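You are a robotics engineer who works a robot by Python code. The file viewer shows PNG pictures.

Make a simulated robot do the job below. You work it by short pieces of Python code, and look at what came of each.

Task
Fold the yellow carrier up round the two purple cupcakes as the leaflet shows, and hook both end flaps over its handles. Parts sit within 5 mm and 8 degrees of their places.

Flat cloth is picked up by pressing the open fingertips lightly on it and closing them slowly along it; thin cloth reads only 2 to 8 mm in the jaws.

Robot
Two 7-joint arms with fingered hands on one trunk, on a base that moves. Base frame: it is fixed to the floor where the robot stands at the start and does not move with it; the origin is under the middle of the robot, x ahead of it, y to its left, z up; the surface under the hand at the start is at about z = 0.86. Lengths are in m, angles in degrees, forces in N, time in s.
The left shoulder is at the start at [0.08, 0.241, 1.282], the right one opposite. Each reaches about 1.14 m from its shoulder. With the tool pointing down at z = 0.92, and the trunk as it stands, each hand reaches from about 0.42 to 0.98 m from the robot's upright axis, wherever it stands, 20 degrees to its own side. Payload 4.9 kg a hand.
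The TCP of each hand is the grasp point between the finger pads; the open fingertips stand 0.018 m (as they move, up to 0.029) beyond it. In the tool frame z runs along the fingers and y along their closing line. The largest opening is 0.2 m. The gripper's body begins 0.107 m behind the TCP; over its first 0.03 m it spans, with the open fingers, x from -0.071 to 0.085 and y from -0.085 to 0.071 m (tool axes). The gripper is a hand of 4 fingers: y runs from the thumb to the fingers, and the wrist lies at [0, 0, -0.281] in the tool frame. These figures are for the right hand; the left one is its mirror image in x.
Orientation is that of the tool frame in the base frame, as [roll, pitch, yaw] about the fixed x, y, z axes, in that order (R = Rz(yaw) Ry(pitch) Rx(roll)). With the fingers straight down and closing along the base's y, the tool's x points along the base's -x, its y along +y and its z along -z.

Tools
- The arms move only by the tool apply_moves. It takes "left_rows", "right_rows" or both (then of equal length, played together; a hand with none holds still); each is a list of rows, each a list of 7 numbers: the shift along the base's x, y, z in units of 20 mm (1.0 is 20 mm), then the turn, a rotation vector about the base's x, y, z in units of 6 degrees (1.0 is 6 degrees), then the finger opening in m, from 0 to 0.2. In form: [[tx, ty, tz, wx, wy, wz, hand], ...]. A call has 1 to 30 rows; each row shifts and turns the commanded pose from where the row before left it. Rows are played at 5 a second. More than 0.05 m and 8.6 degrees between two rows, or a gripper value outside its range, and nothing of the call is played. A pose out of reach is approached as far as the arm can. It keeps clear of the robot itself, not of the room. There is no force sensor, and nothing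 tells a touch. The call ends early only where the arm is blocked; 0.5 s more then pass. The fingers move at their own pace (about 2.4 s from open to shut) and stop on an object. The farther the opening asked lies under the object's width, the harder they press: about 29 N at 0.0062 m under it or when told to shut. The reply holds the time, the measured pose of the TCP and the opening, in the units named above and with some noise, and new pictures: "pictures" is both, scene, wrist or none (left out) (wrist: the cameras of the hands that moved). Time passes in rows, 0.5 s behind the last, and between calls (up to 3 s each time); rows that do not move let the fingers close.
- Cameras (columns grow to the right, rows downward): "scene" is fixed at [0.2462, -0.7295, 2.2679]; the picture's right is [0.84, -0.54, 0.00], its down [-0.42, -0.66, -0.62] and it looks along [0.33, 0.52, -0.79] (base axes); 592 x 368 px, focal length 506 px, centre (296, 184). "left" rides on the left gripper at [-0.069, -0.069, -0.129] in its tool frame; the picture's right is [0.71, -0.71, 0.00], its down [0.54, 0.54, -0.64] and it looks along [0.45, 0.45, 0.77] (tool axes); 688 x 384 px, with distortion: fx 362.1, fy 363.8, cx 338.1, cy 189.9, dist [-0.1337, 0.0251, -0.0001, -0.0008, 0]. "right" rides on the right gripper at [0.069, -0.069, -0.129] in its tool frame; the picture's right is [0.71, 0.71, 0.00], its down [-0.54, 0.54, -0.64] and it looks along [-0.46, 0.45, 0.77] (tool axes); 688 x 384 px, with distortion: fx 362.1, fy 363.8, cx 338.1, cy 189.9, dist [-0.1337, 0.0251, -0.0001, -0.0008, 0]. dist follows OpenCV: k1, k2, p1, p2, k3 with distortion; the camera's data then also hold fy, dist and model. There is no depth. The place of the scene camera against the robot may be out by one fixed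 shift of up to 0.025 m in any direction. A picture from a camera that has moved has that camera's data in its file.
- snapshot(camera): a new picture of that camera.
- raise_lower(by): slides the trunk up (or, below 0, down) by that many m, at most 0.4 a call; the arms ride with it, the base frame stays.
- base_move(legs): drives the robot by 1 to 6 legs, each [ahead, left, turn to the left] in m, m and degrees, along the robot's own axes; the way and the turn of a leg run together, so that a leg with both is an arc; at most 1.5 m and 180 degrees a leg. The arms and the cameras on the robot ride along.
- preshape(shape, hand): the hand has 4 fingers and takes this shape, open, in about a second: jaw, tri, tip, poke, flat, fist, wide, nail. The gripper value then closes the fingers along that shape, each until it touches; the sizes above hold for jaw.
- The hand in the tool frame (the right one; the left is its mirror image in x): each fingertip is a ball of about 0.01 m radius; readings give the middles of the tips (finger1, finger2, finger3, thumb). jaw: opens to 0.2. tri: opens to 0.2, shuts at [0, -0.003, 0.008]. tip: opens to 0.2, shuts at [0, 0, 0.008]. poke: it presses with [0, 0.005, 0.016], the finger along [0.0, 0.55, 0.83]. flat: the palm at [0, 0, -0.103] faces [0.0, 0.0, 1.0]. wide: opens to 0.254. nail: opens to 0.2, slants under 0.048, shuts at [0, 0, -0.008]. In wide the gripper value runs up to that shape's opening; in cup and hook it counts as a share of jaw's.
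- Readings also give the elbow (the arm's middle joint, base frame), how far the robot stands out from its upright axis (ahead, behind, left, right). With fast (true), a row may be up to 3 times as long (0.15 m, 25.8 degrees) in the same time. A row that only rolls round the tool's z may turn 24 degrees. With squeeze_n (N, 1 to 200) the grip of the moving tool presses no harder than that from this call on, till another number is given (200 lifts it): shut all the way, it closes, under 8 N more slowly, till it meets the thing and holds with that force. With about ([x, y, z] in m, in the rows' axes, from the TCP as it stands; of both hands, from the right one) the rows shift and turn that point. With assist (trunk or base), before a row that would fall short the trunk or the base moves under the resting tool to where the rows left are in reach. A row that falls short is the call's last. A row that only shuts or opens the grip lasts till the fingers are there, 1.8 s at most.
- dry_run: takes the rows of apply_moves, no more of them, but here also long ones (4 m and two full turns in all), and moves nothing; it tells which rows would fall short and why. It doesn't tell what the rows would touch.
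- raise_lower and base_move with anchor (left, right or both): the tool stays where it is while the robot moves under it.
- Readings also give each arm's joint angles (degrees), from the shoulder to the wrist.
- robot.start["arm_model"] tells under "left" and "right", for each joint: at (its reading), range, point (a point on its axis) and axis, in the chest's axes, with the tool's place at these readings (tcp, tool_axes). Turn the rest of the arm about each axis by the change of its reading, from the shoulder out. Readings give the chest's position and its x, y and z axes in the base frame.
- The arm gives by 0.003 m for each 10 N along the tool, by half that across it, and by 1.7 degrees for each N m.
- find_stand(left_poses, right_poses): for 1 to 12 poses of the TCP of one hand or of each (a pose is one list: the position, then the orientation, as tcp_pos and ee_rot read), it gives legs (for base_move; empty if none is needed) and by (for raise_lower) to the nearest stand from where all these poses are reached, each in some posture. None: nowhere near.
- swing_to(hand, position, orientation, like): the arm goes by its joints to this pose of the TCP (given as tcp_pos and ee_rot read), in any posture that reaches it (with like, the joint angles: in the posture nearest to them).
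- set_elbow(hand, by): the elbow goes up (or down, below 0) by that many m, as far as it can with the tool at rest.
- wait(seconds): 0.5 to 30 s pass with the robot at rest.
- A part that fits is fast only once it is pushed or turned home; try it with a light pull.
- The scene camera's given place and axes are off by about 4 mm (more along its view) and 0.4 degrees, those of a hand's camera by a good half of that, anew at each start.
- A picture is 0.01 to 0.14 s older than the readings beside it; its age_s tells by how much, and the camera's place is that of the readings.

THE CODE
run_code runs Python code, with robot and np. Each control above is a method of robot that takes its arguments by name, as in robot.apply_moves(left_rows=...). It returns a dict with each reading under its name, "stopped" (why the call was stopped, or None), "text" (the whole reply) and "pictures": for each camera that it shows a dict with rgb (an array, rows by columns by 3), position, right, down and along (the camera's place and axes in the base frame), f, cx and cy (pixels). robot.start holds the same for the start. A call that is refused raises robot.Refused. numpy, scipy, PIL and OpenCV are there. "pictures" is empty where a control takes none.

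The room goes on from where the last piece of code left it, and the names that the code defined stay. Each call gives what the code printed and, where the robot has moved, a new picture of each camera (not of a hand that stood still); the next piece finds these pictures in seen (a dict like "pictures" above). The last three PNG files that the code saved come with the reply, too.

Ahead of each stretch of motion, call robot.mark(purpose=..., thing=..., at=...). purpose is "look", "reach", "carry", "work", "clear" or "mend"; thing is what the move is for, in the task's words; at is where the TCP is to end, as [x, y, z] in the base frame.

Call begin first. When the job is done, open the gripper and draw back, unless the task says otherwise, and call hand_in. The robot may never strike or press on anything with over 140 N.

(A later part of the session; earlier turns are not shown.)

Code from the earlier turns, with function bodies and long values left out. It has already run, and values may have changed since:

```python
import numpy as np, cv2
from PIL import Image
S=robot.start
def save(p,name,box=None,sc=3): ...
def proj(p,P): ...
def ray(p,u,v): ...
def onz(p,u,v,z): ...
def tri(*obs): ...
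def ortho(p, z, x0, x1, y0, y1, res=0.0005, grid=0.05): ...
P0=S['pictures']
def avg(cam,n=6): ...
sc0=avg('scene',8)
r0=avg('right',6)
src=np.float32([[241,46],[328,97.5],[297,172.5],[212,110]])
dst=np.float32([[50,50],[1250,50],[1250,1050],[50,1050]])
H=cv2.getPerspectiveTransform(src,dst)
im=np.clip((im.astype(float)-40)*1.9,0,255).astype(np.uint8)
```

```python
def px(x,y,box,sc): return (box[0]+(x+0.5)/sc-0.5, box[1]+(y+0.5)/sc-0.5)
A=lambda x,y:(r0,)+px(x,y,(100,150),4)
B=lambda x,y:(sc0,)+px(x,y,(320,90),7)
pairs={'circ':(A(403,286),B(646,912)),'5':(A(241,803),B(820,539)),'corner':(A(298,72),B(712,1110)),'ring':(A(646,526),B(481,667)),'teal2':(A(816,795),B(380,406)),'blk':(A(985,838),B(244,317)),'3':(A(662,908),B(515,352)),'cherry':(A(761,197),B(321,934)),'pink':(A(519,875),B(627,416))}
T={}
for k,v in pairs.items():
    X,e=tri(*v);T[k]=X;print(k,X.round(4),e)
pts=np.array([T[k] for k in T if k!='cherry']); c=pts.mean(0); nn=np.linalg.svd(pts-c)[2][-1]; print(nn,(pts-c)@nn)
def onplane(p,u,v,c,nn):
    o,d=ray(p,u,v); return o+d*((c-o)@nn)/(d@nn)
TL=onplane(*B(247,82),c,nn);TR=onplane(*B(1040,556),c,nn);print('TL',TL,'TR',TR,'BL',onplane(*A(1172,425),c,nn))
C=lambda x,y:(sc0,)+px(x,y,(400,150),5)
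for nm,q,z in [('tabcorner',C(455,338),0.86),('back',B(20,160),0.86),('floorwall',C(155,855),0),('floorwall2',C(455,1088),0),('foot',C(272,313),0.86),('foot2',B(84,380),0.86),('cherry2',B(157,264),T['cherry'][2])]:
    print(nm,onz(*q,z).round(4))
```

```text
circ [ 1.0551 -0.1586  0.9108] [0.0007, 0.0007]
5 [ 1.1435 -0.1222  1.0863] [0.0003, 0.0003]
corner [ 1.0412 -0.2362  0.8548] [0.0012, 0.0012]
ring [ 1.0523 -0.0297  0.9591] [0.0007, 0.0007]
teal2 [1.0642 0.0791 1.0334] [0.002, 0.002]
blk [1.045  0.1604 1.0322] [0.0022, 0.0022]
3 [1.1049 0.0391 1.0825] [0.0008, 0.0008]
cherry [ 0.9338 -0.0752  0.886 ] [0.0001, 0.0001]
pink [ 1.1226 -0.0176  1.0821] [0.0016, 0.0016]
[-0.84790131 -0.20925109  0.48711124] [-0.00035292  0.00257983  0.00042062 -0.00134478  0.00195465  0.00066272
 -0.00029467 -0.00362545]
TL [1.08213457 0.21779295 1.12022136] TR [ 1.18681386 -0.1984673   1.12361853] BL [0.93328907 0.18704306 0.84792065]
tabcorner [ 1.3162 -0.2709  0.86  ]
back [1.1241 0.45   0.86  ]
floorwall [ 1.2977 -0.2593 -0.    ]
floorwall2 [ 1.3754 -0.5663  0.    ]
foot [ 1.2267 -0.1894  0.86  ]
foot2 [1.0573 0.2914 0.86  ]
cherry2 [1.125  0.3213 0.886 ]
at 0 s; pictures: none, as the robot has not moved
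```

```python
from scipy.spatial.transform import Rotation as Ro, Slerp
from scipy.interpolate import PchipInterpolator
def eul(e): return Ro.from_euler('xyz',e,degrees=True)
def rz(a): return Ro.from_euler('z',a,degrees=True)
DOWN=eul([180,0,180])
cmd={h:{'p':np.array(S[h+'_tcp_pos'],float),'R':eul(S[h+'_ee_rot']),'g':0.2} for h in('left','right')}
last=S
def sync(r,hands=('left','right')):
    for h in hands:
        cmd[h]['p']=np.array(r[h+'_tcp_pos'],float); cmd[h]['R']=eul(r[h+'_ee_rot'])
def path(h,wps,v=0.03,w=6.0,n=None,ease=True):
    """wps: list of (p,R,g) (None keeps) -> dense list of poses"""
    Ps=[cmd[h]['p']];Rs=[cmd[h]['R']];Gs=[cmd[h]['g']]
    for p,R,g in wps:
        Ps.append(Ps[-1] if p is None else np.array(p,float));Rs.append(Rs[-1] if R is None else R);Gs.append(Gs[-1] if g is None else g)
    d=[max(np.linalg.norm(Ps[i+1]-Ps[i])/v,np.degrees((Rs[i+1]*Rs[i].inv()).magnitude())/w,1e-3) for i in range(len(wps))]
    s=np.r_[0,np.cumsum(d)]
    if n is None: n=max(1,int(np.ceil(s[-1]+(1.5 if ease else 0))))
    if ease and n>2:
        vel=np.minimum(1,np.minimum(np.arange(n)+0.7,np.arange(n)[::-1]+0.7)/2.2)
    else: vel=np.ones(n)
    u=np.minimum(np.cumsum(vel)/vel.sum()*s[-1],s[-1])
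    Pi=PchipInterpolator(s,np.array(Ps))(u) if len(wps)>1 else np.array([np.interp(u,s,np.array(Ps)[:,k]) for k in range(3)]).T
    Ri=Slerp(s,Ro.concatenate(Rs))(u); Gi=np.interp(u,s,Gs)
    return [(Pi[i],Ri[i],float(Gi[i])) for i in range(n)]
def torows(h,poses):
    p,R=cmd[h]['p'],cmd[h]['R'];rows=[]
    for q,Q,g in poses:
        rows.append([float(x) for x in list((q-p)/0.02)+list(np.degrees((Q*R.inv()).as_rotvec())/6)+[g]]);p,R=q,Q
    return rows
def status(r):
    print('t',r['t'],'stopped',r['stopped'])
    for h in('left','right'):
        e=np.array(r[h+'_tcp_pos'])-cmd[h]['p']; a=np.degrees((eul(r[h+'_ee_rot'])*cmd[h]['R'].inv()).as_rotvec())
        print(h,r[h+'_tcp_pos'],r[h+'_ee_rot'],'g',r[h+'_grip_width'],'err mm',(e*1000).round(1),'deg',a.round(1),'J',r[h+'_joint angles'],'elb',r[h+'_elbow'])
def play(L=None,R=None,quiet=False,**kw):
    global last
    n=max(len(L or []),len(R or []))
    if L: L=L+[L[-1]]*(n-len(L))
    if R: R=R+[R[-1]]*(n-len(R))
    for i in range(0,n,30):
        a={}
        if L: a['left_rows']=torows('left',L[i:i+30])
        if R: a['right_rows']=torows('right',R[i:i+30])
        r=robot.apply_moves(**a,**kw); last=r
        for h,X in(('left',L),('right',R)):
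            if X: q=X[i:i+30][-1]; cmd[h]={'p':np.array(q[0]),'R':q[1],'g':q[2]}
        if r['stopped']:
            print(r['text']);break
    if not quiet: status(r)
    return r
def dry(L=None,R=None):
    a={}
    if L: a['left_rows']=torows('left',L)
    if R: a['right_rows']=torows('right',R)
    r=robot.dry_run(**a); print(r['text']); return r
Rc1=rz(-19.6)*DOWN
pr=path('right',[([0.885,-0.098,1.03],Rc1,0.13)])
dry(R=pr)
robot.mark(purpose='reach',thing='first purple cupcake',at=[0.915,-0.083,0.875])
r=play(R=pr)
r1=avg('right',4); sc1=avg('scene',4)
save(r1,'a.png',None,2); save(sc1,'b.png',(200,60,480,320),4)
print(r['right_fingertips'])
```

```text
every row is in reach
right fingertips at the last pose, as now bent (base frame): [[0.781, -0.062, 1.023], [0.92, 0.004, 1.023], [0.986, -0.135, 1.023], [0.846, -0.202, 1.023]]
t 2.9 stopped None
left [0.5991, 0.2713, 1.1449] [-180.0, -0.2, 179.9] g 0.1998 err mm [1.  0.2 0.1] deg [0. 0. 0.] J [53.1, 83.8, -64.7, 114.8, 94.8, -115.5, 151.2] elb [0.3736, 0.5763, 1.2467]
right [0.8854, -0.0973, 1.0291] [-179.6, 0.1, 160.4] g 0.1259 err mm [ 0.4  0.7 -0.9] deg [-0.4  0.  -0. ] J [14.0, 91.8, -87.7, 50.7, 89.5, -92.8, -33.7] elb [0.5238, -0.308, 1.2972]
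[[0.0708, -0.0007, 0.0085], [0.0003, 0.072, 0.0079], [-0.071, 0.0007, 0.0083], [0.0004, -0.0758, 0.0077]]
at 3 s; pictures: scene, right, a.png, b.png
```

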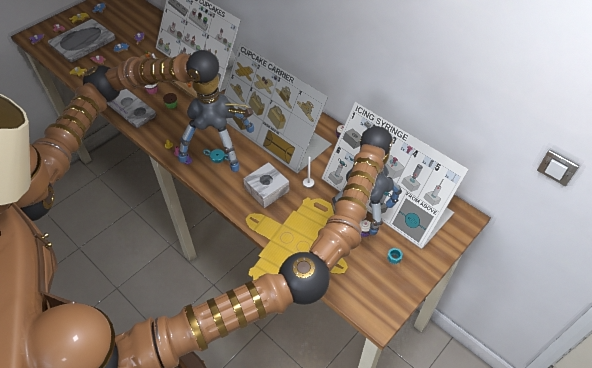

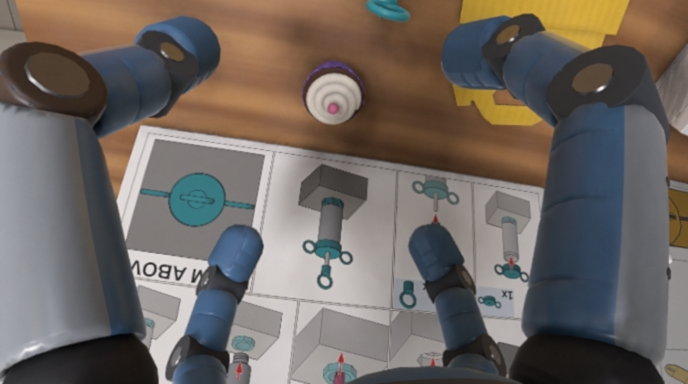

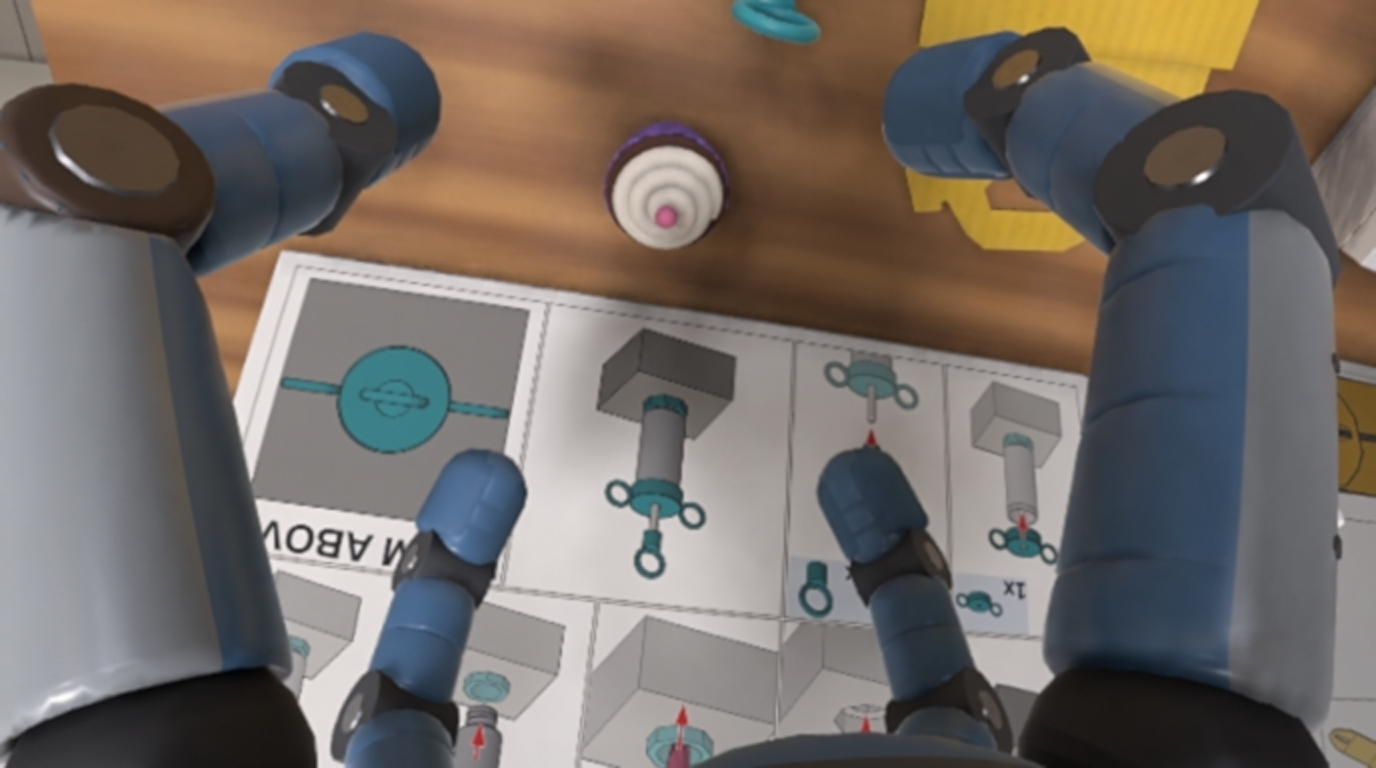

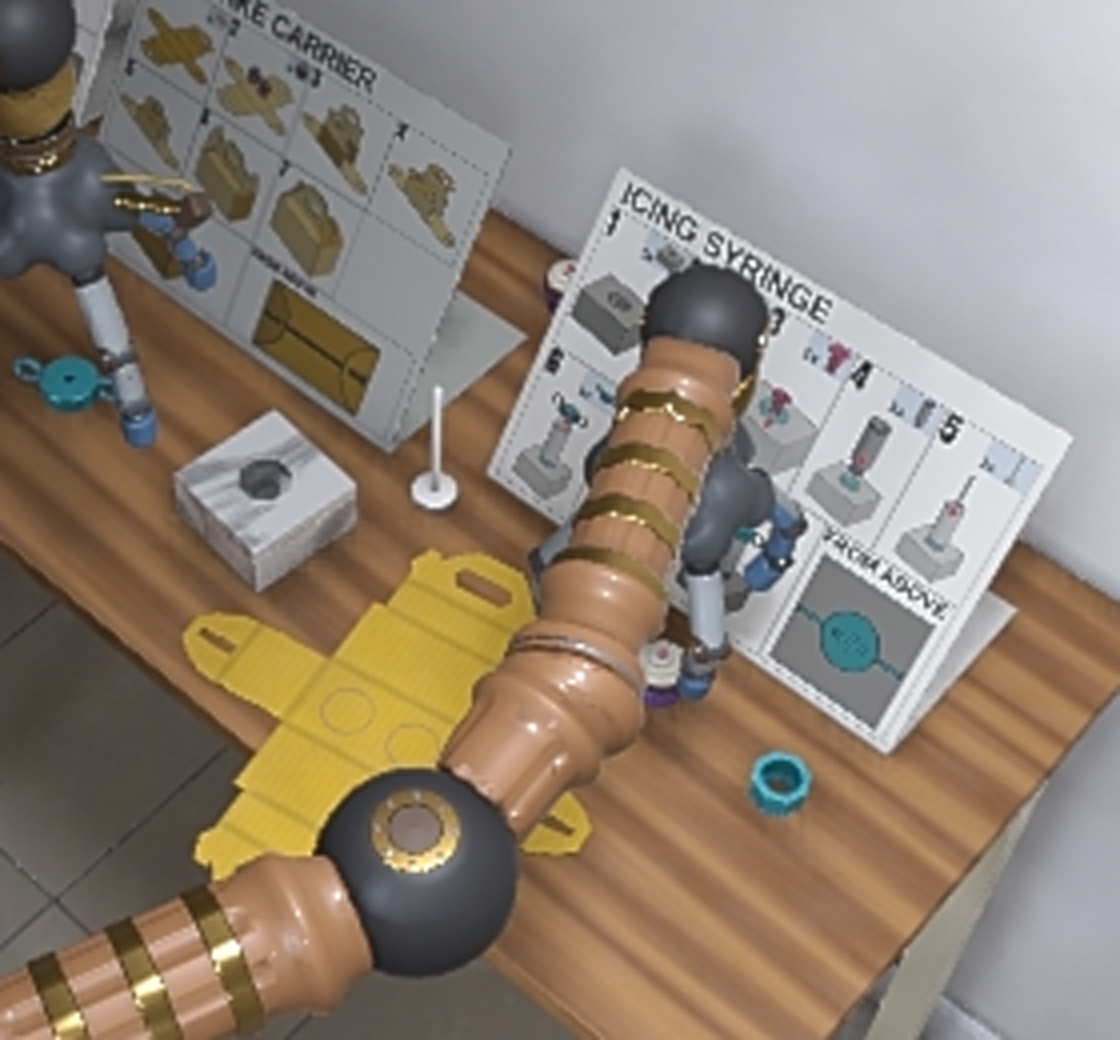

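```python
D=lambda x,y:(r1,)+px(x,y,(0,0),2)
E=lambda x,y:(P0['right'],)+px(x,y,(270,0),4)
F=lambda x,y:(sc1,)+px(x,y,(200,60),4)
for k,v in {'cherry':(A(761,197),D(666,217)),'corner':(A(298,72),D(281,252)),'circ':(A(403,286),D(394,399)),'ring':(A(646,526),D(650,562)),'ear':(E(336,822),D(914,211)),'wallc':(E(377,686),D(923,8)),'wallc2':(E(686,776),D(1236,68))}.items():
    X,e=tri(*v);print(k,X.round(4),e)
save(r1,'a.png',(290,45,380,135),10)
save(r0,'b.png',(255,150,335,220),10)
```

```text
cherry [ 0.9132 -0.089   0.9137] [0.0001, 0.0001]
corner [ 1.0251 -0.239   0.8712] [0.0002, 0.0002]
circ [ 1.0389 -0.1639  0.925 ] [0.0001, 0.0001]
ring [ 1.033  -0.0404  0.9748] [0.0, 0.0]
ear [0.8845 0.0205 0.8644] [0.0001, 0.0001]
wallc [ 0.8094 -0.0393  0.8961] [0.0005, 0.0005]
wallc2 [0.7636 0.1044 0.8663] [0.0006, 0.0006]
at 3 s; pictures: a.png, b.png
```

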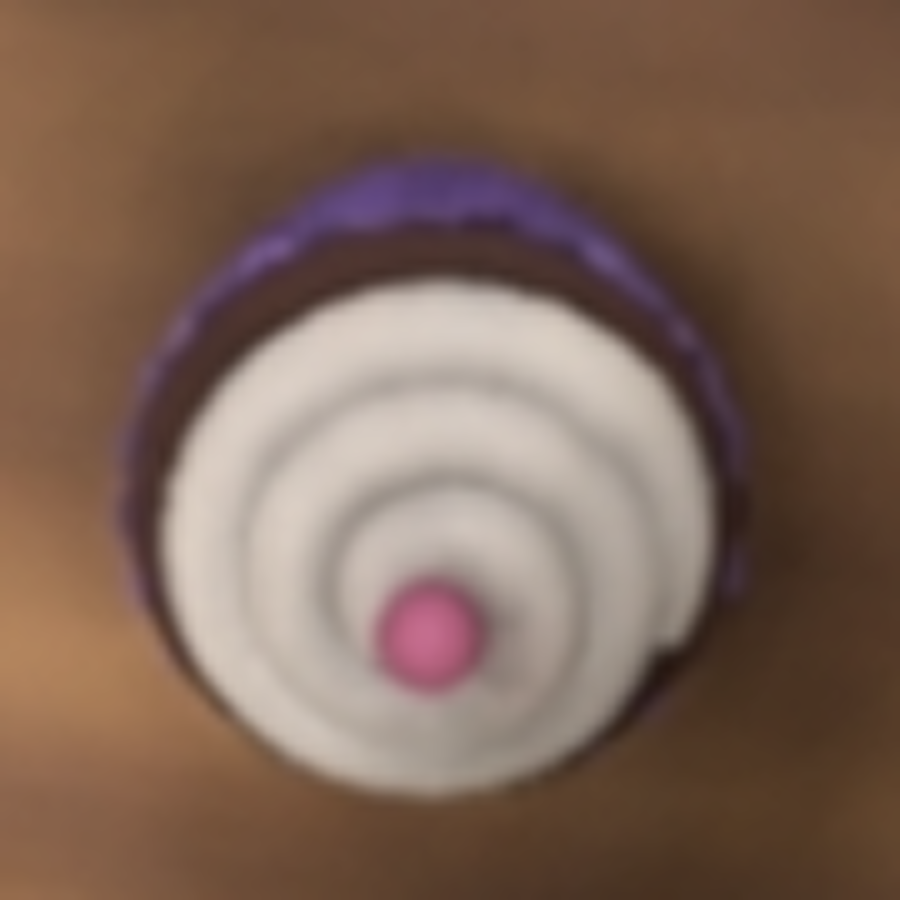

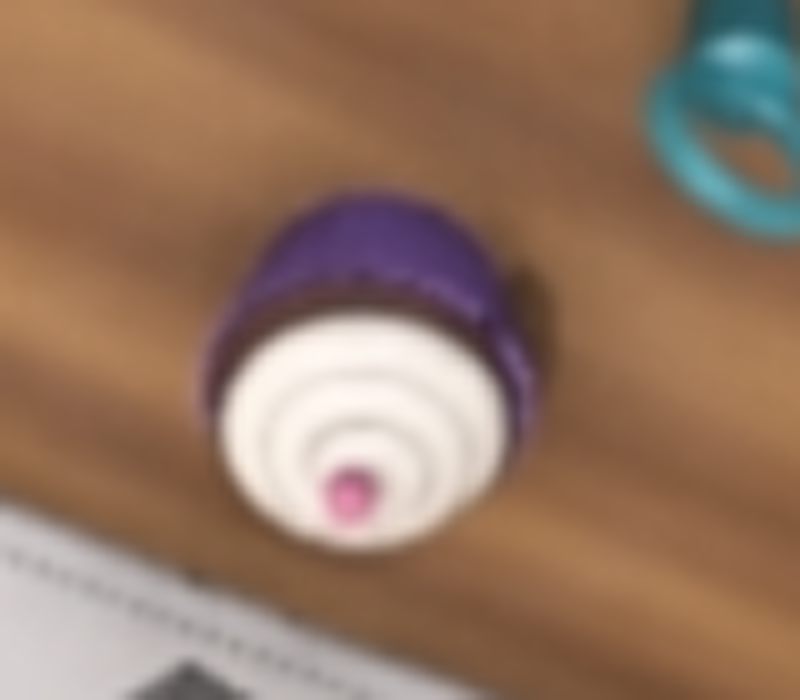

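```python
print(tri(A(918,62),D(785,24)))
c1=np.array([0.913,-0.089])
pr=path('right',[([c1[0]-0.002,c1[1],0.96],None,0.074),([c1[0],c1[1],0.889],None,0.07)],v=0.025)
r=play(R=pr)
r2=avg('right',3); save(r2,'a.png',None,2)
print(r['right_fingertips'])
```

```text
(array([ 0.8369363 , -0.08057063,  0.89557139]), [0.0011, 0.0011])
t 5.7 stopped None
left [0.599, 0.2709, 1.145] [-180.0, -0.2, 179.9] g 0.1998 err mm [ 0.9 -0.2  0.2] deg [0. 0. 0.] J [53.2, 83.4, -65.0, 114.9, 94.4, -115.3, 151.2] elb [0.3751, 0.5754, 1.2479]
right [0.9127, -0.0883, 0.8901] [-179.9, 0.2, 160.4] g 0.0701 err mm [-0.3  0.7  1.1] deg [-0.2 -0.2 -0. ] J [6.6, 82.4, -90.0, 35.3, 85.3, -83.3, -41.5] elb [0.524, -0.2536, 1.225]
[[0.046, 0.0, 0.0076], [0.0004, 0.045, 0.0083], [-0.0443, -0.0005, 0.0079], [0.0004, -0.0451, 0.0081]]
at 6 s; pictures: scene, right, a.png
```

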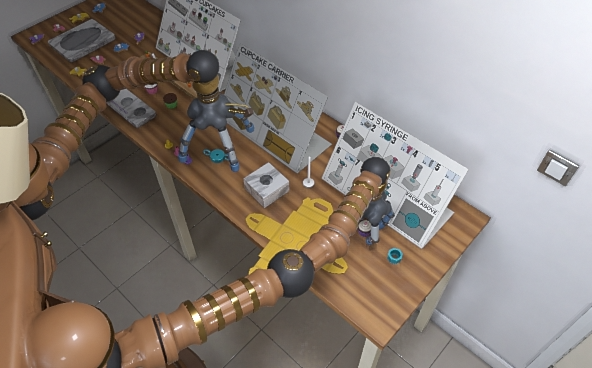

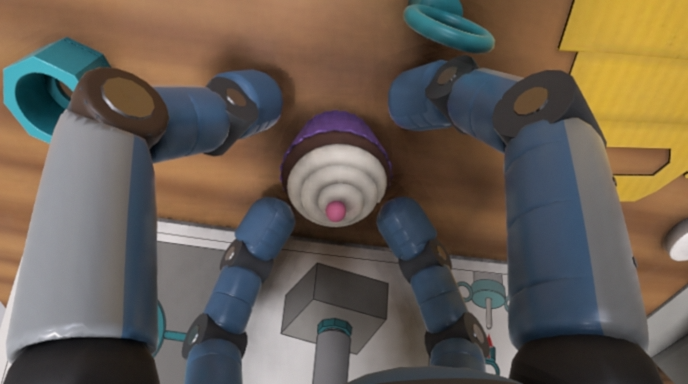

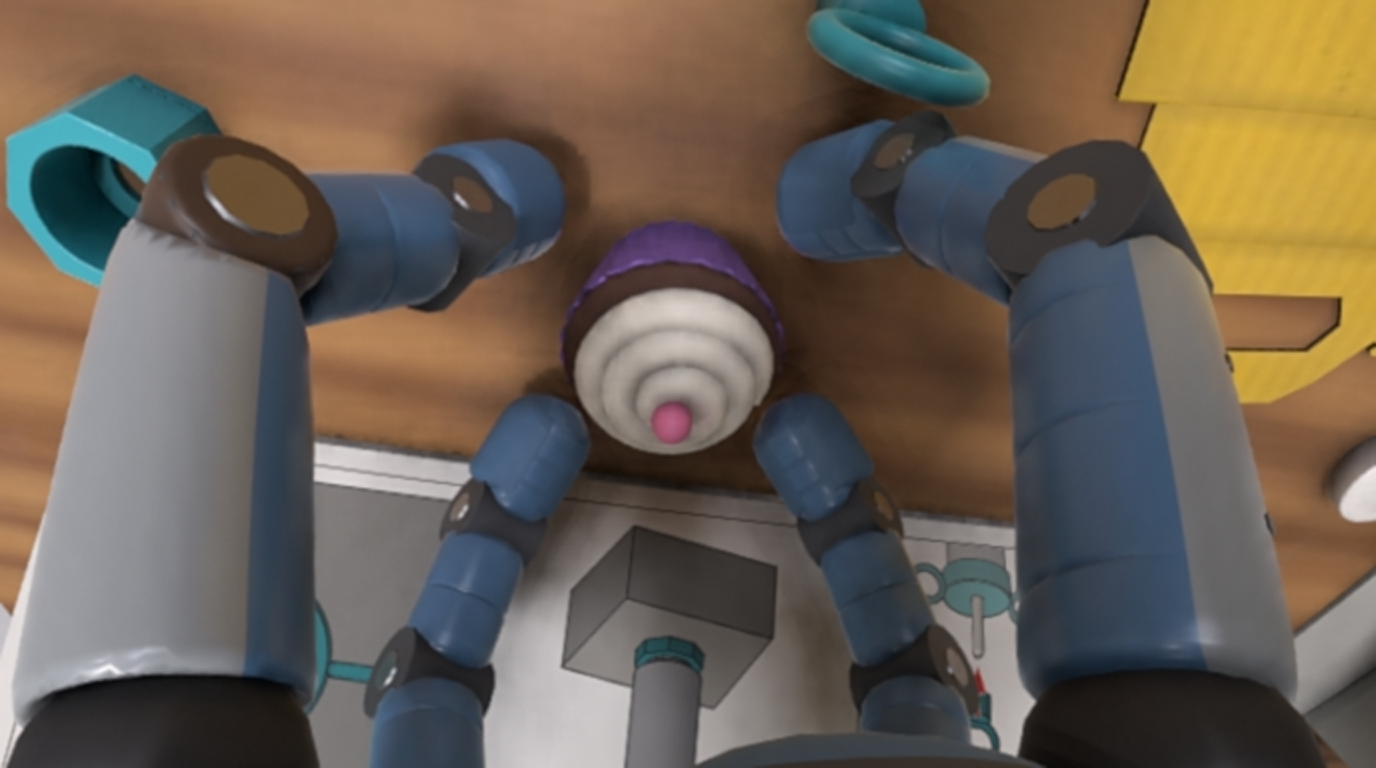

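```python
G=lambda x,y:(r2,)+px(x,y,(0,0),2)
print('cherry',tri(A(761,197),D(666,217),G(672,422)))
print('wallc',tri(E(377,686),G(1119,100)))
print('wallc in',tri(E(397,692),G(1155,103)))
print('ear',tri(E(336,822),D(914,211),G(1243,402)))
def hold(h,g,n): return [(cmd[h]['p'],cmd[h]['R'],g)]*n
r=play(R=hold('right',0.0,1),squeeze_n=6)
print(r['right_fingertips'])
r3=avg('right',2); save(r3,'a.png',None,2)
```

```text
cherry (array([ 0.91379936, -0.08835171,  0.91235065]), [0.0003, 0.0005, 0.0007])
wallc (array([ 0.82338941, -0.02086217,  0.8657727 ]), [0.0002, 0.0002])
wallc in (array([ 0.81959722, -0.0133924 ,  0.86642467]), [0.0, 0.0])
ear (array([ 0.85075116, -0.0216021 ,  0.93797923]), [0.01, 0.0114, 0.0059])
t 7.2 stopped None
left [0.5993, 0.2713, 1.1447] [-179.9, -0.2, 179.9] g 0.1998 err mm [ 1.2  0.2 -0.1] deg [-0.1  0.   0. ] J [53.2, 83.4, -65.0, 114.9, 94.4, -115.3, 151.2] elb [0.3751, 0.5754, 1.2479]
right [0.9127, -0.0881, 0.8896] [-179.9, 0.1, 160.4] g 0.0457 err mm [-0.3  0.9  0.6] deg [-0.1 -0.1 -0. ] J [6.6, 82.3, -90.0, 35.1, 85.4, -83.4, -41.6] elb [0.5267, -0.2492, 1.222]
[[0.0319, 0.0005, 0.0071], [0.0003, 0.0335, 0.0081], [-0.0314, 0.0001, 0.0082], [0.0002, -0.0315, 0.008]]
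at 7 s; pictures: scene, right, a.png
```

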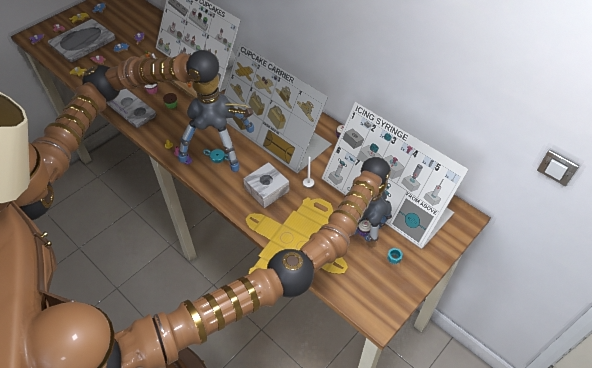

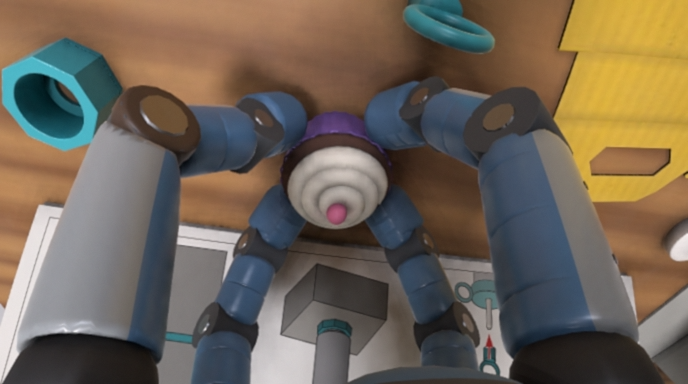

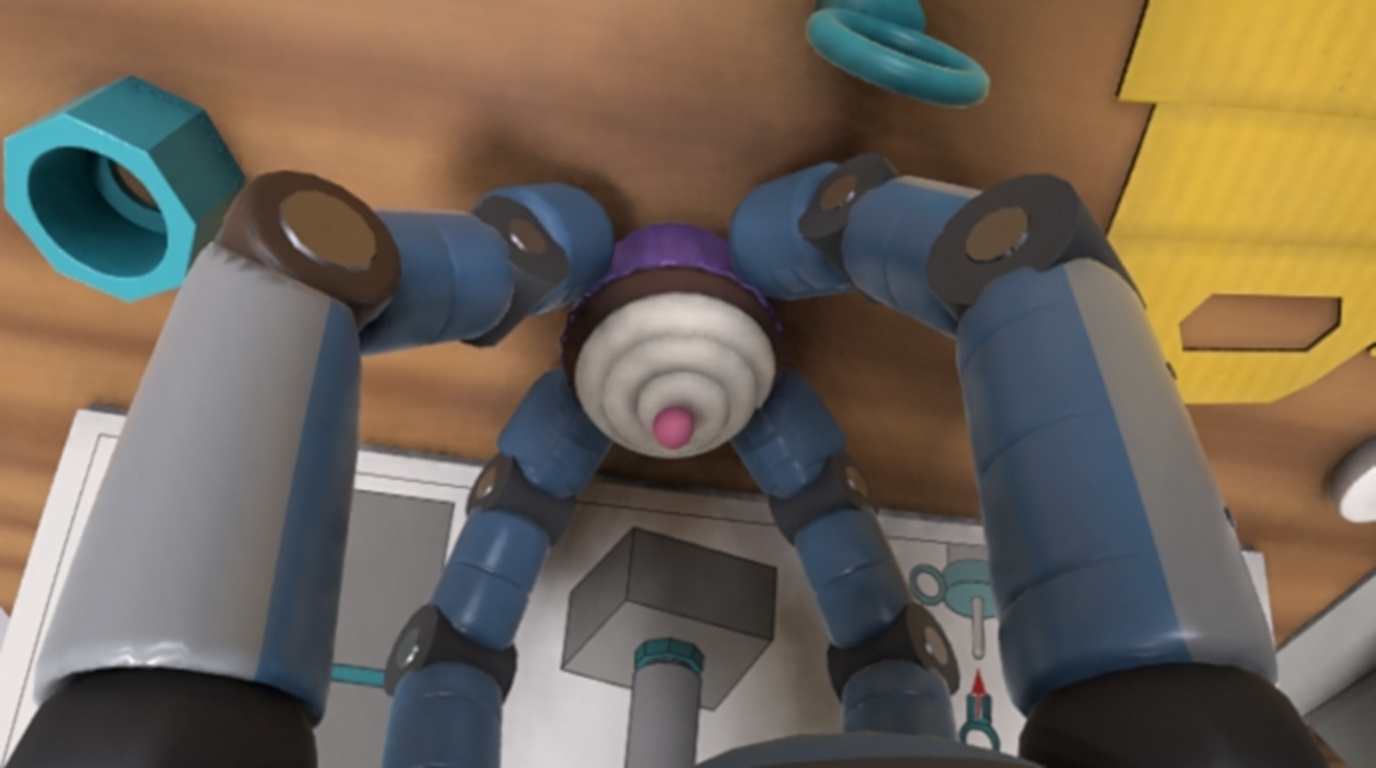

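```python
ZT=0.865
cR=onz(*E(583,496),ZT); cL=onz(*E(733,549),ZT); print(cR,cL)
robot.mark(purpose='carry',thing='first purple cupcake',at=[float(cR[0]),float(cR[1]),0.892])
pr=path('right',[([0.910,-0.088,0.955],None,0.0),([0.84,-0.068,0.975],None,0.0),([cR[0],cR[1],0.955],None,0.0)],v=0.03)
r=play(R=pr)
r4=avg('right',4); save(r4,'a.png',None,2)
Image.fromarray(ortho(r4,ZT,0.62,0.92,-0.2,0.18,0.0003,0.02)).save('b.png')
```

```text
[ 0.71472623 -0.03050494  0.865     ] [0.68817466 0.02610064 0.865     ]
t 10.7 stopped None
left [0.5993, 0.2713, 1.1447] [-179.9, -0.2, 179.9] g 0.1998 err mm [ 1.2  0.2 -0.1] deg [-0.1  0.   0. ] J [53.0, 84.0, -64.4, 114.5, 95.1, -115.7, 151.2] elb [0.3815, 0.5729, 1.2489]
right [0.7129, -0.0304, 0.9541] [-179.9, 0.1, 160.4] g 0.0436 err mm [-1.8  0.1 -0.9] deg [-0.1 -0.1 -0. ] J [25.0, 87.6, -91.9, 91.1, 87.2, -87.9, -4.2] elb [0.5021, -0.3903, 1.2548]
at 11 s; pictures: scene, right, a.png, b.png
```

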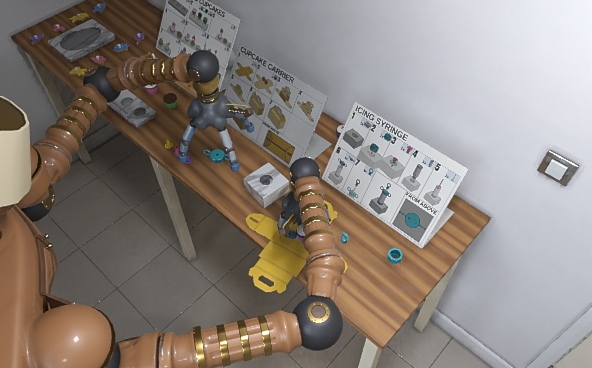

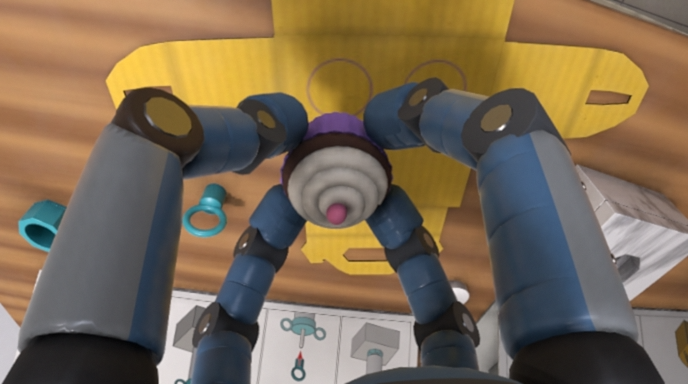

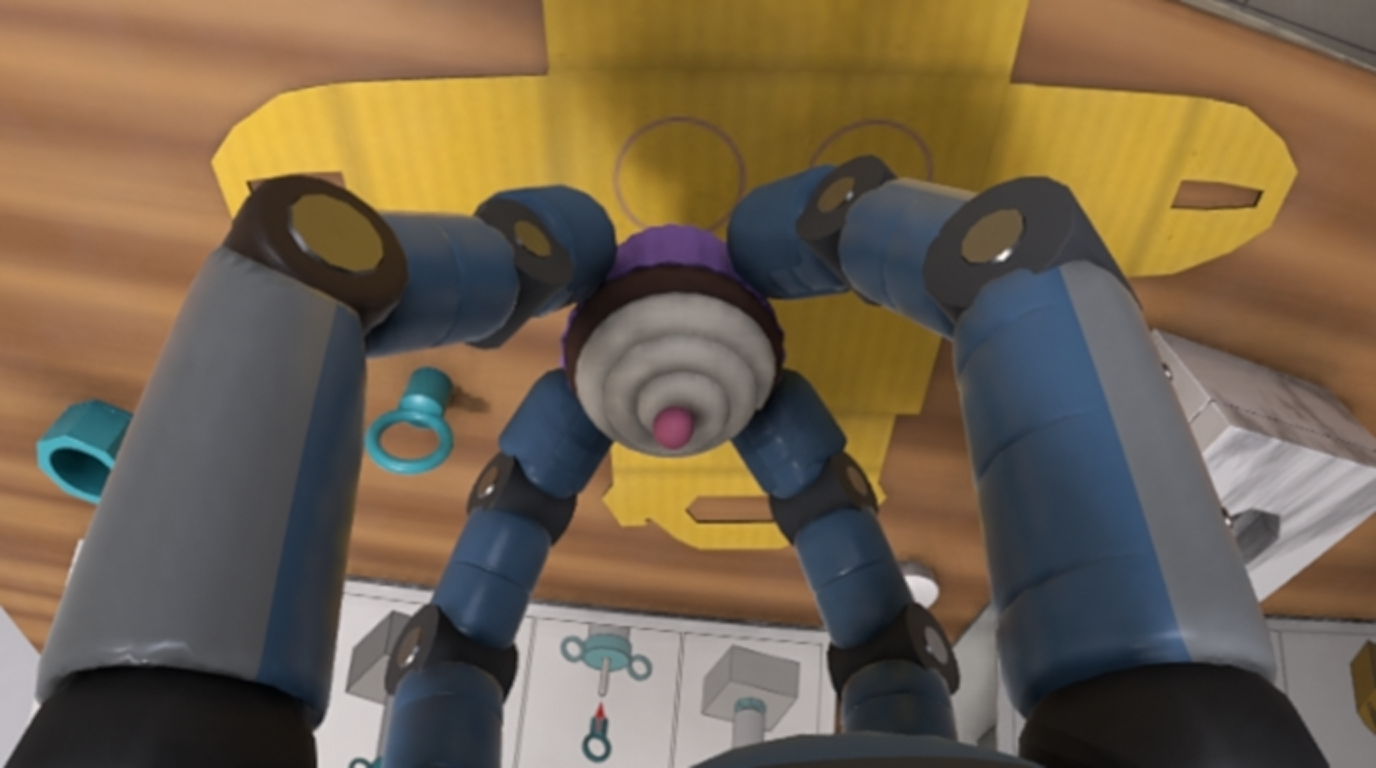

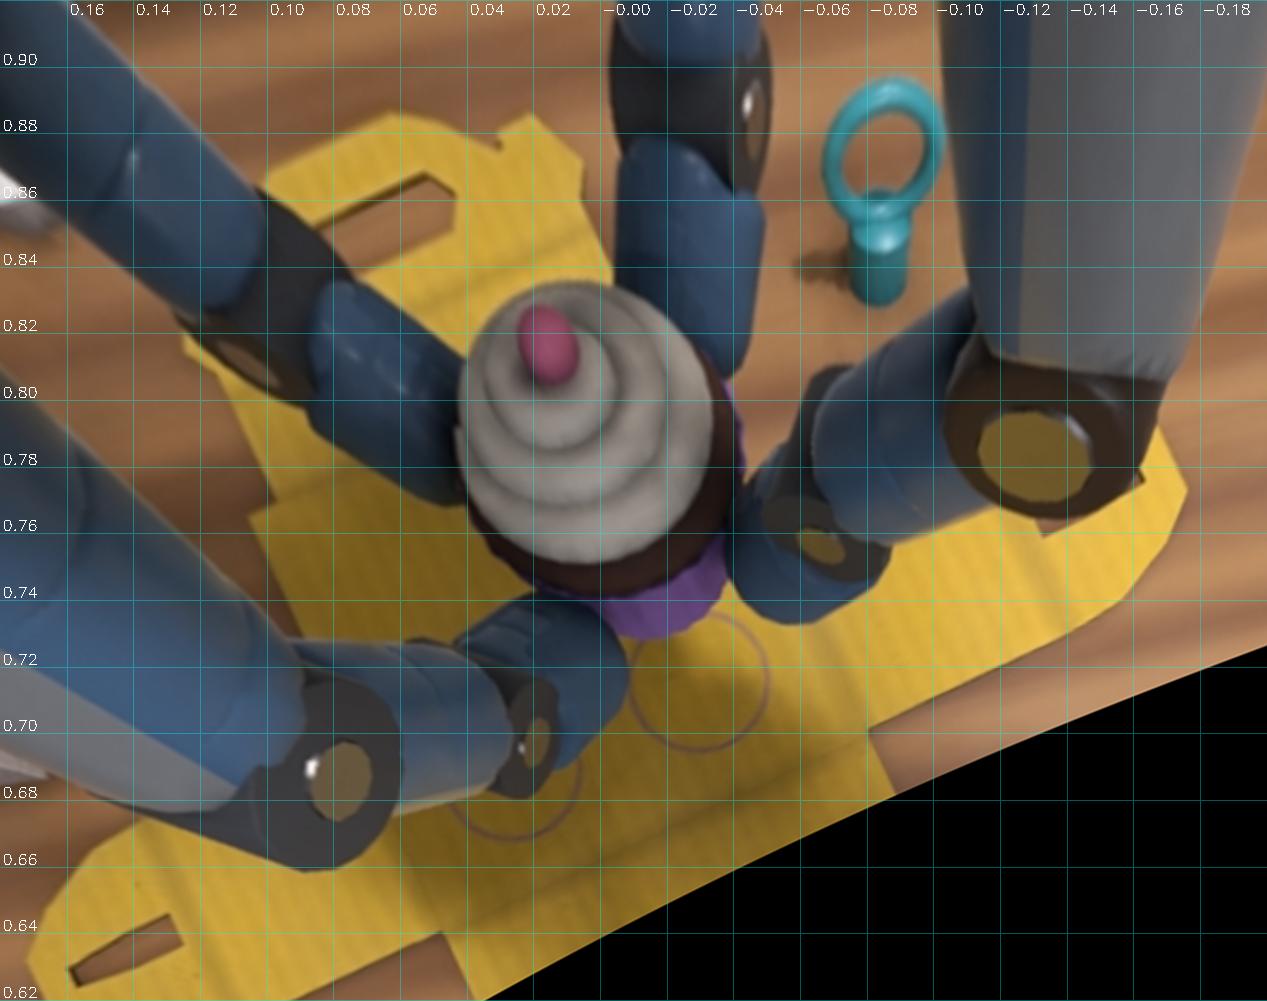

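```python
pr=path('right',[([0.7150,-0.030,0.8905],None,0.0)],v=0.018)
r=play(R=pr)
r5=avg('right',3); save(r5,'a.png',None,2)
print(r['right_fingertips'])
```

```text
t 12.4 stopped None
left [0.5992, 0.2713, 1.1449] [-179.9, -0.2, 179.9] g 0.1998 err mm [1.1 0.2 0.1] deg [-0.1  0.   0. ] J [53.2, 84.4, -64.7, 114.5, 95.3, -115.2, 151.2] elb [0.3796, 0.5754, 1.2504]
right [0.7141, -0.03, 0.8913] [-179.9, 0.1, 160.4] g 0.0442 err mm [-0.9  0.   0.8] deg [-0.1 -0.1 -0. ] J [24.6, 83.6, -95.8, 89.8, 83.2, -84.0, -4.6] elb [0.5002, -0.387, 1.2208]
[[0.0315, -0.0005, 0.0082], [0.0003, 0.0335, 0.0081], [-0.0314, 0.0001, 0.0082], [0.0004, -0.0296, 0.0081]]
at 12 s; pictures: scene, right, a.png
```

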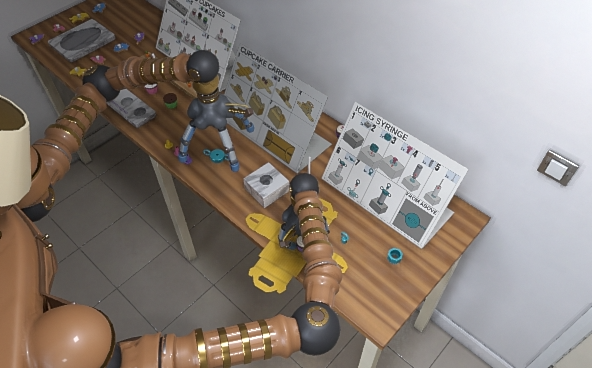

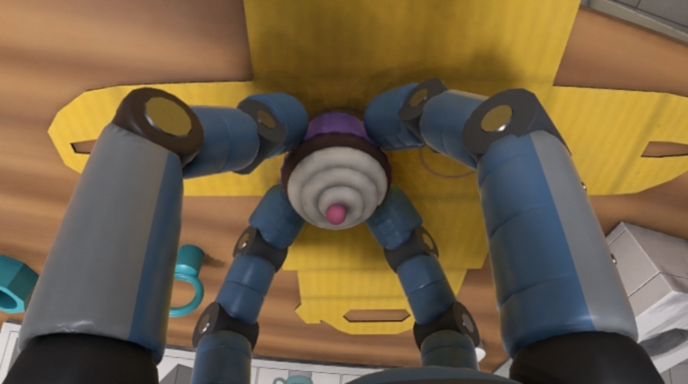

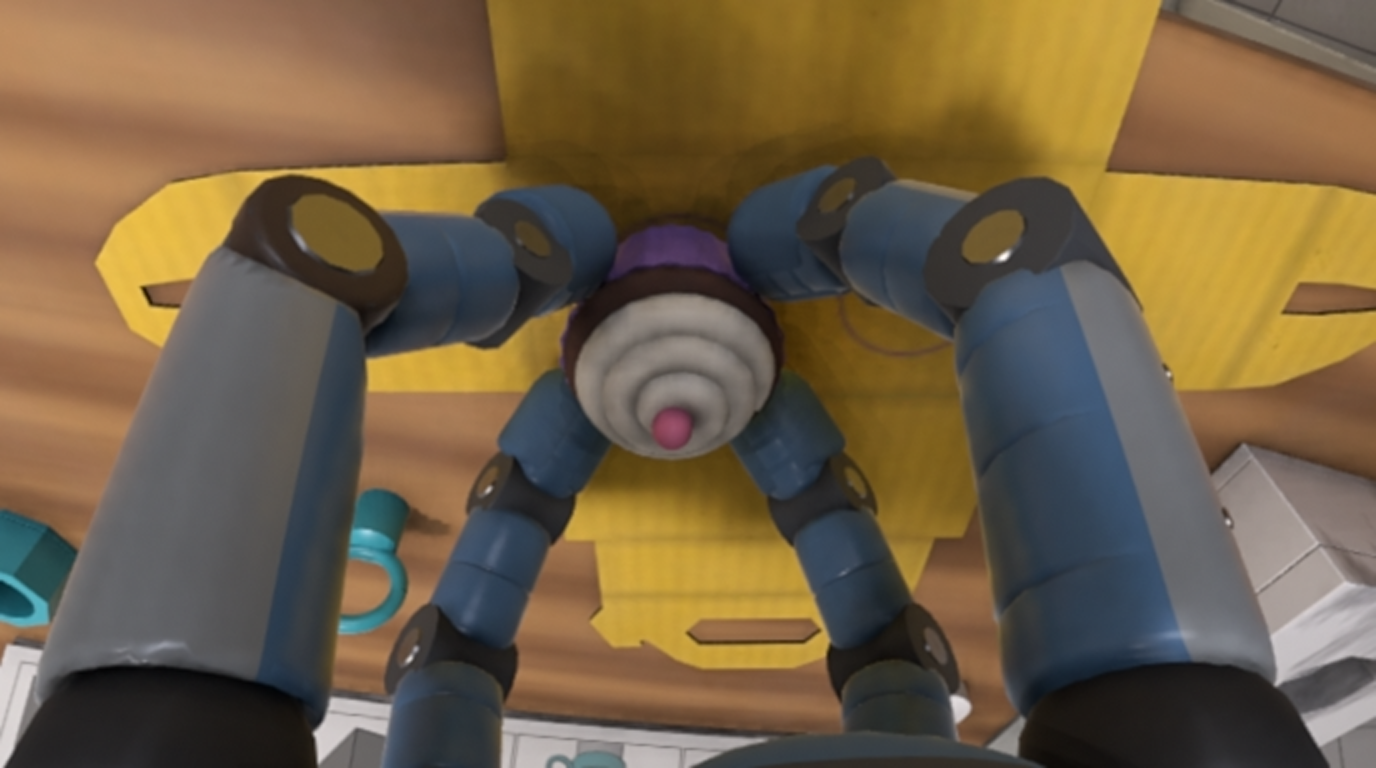

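```python
robot.mark(purpose='clear',thing='first purple cupcake',at=[0.63,-0.10,1.06])
pr=hold('right',0.072,2)
cmd['right']['g']=0.072
pr2=path('right',[([0.713,-0.031,0.96],None,0.08),([0.63,-0.10,1.06],None,0.14)],v=0.03)
r=play(R=pr+pr2)
r6=avg('right',4); sc2=avg('scene',6); save(r6,'a.png',None,2)
# finger geometry in the tool frame
def tool_of(h,r): return np.array(r[h+'_tcp_pos']),eul(r[h+'_ee_rot'])
p2=np.array([0.9127,-0.0883,0.8901]);R2=eul([-179.9,0.2,160.4])
def onplane_tool(q,p,R,ax,val):
    o,d=ray(*q); o=R.inv().apply(o-p); d=R.inv().apply(d); return (o+d*(val-o[ax])/d[ax]).round(4)
print('thumb mid',onplane_tool(G(255,195),p2,R2,0,0.013),'dist',onplane_tool(G(472,193),p2,R2,0,0.011))
print('f1 mid',onplane_tool(G(1063,200),p2,R2,1,-0.013),'dist',onplane_tool(G(894,150),p2,R2,1,-0.011))
print('f3 mid',onplane_tool(G(392,670),p2,R2,1,-0.012),onplane_tool(G(460,510),p2,R2,1,-0.011))
save(sc2,'b.png',(150,30,290,190),7)
```

```text
t 16.8 stopped None
left [0.5993, 0.2709, 1.1449] [-180.0, -0.2, 179.9] g 0.1998 err mm [ 1.2 -0.2  0.1] deg [0. 0. 0.] J [53.2, 84.1, -65.0, 114.6, 95.0, -115.1, 151.1] elb [0.3757, 0.5771, 1.2491]
right [0.628, -0.0994, 1.062] [-179.9, 0.1, 160.4] g 0.1396 err mm [-2.   0.6  2. ] deg [-0.1 -0.1 -0. ] J [37.5, 93.3, -83.9, 109.9, 94.9, -94.5, 2.3] elb [0.4584, -0.4786, 1.3082]
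thumb mid [ 0.013  -0.0802 -0.0553] dist [ 0.011  -0.0574 -0.0195]
f1 mid [ 0.0782 -0.013  -0.0544] dist [ 0.0644 -0.011  -0.0135]
f3 mid [-0.0736 -0.012  -0.0547] [-0.063  -0.011  -0.0154]
at 17 s; pictures: scene, right, a.png, b.png
```

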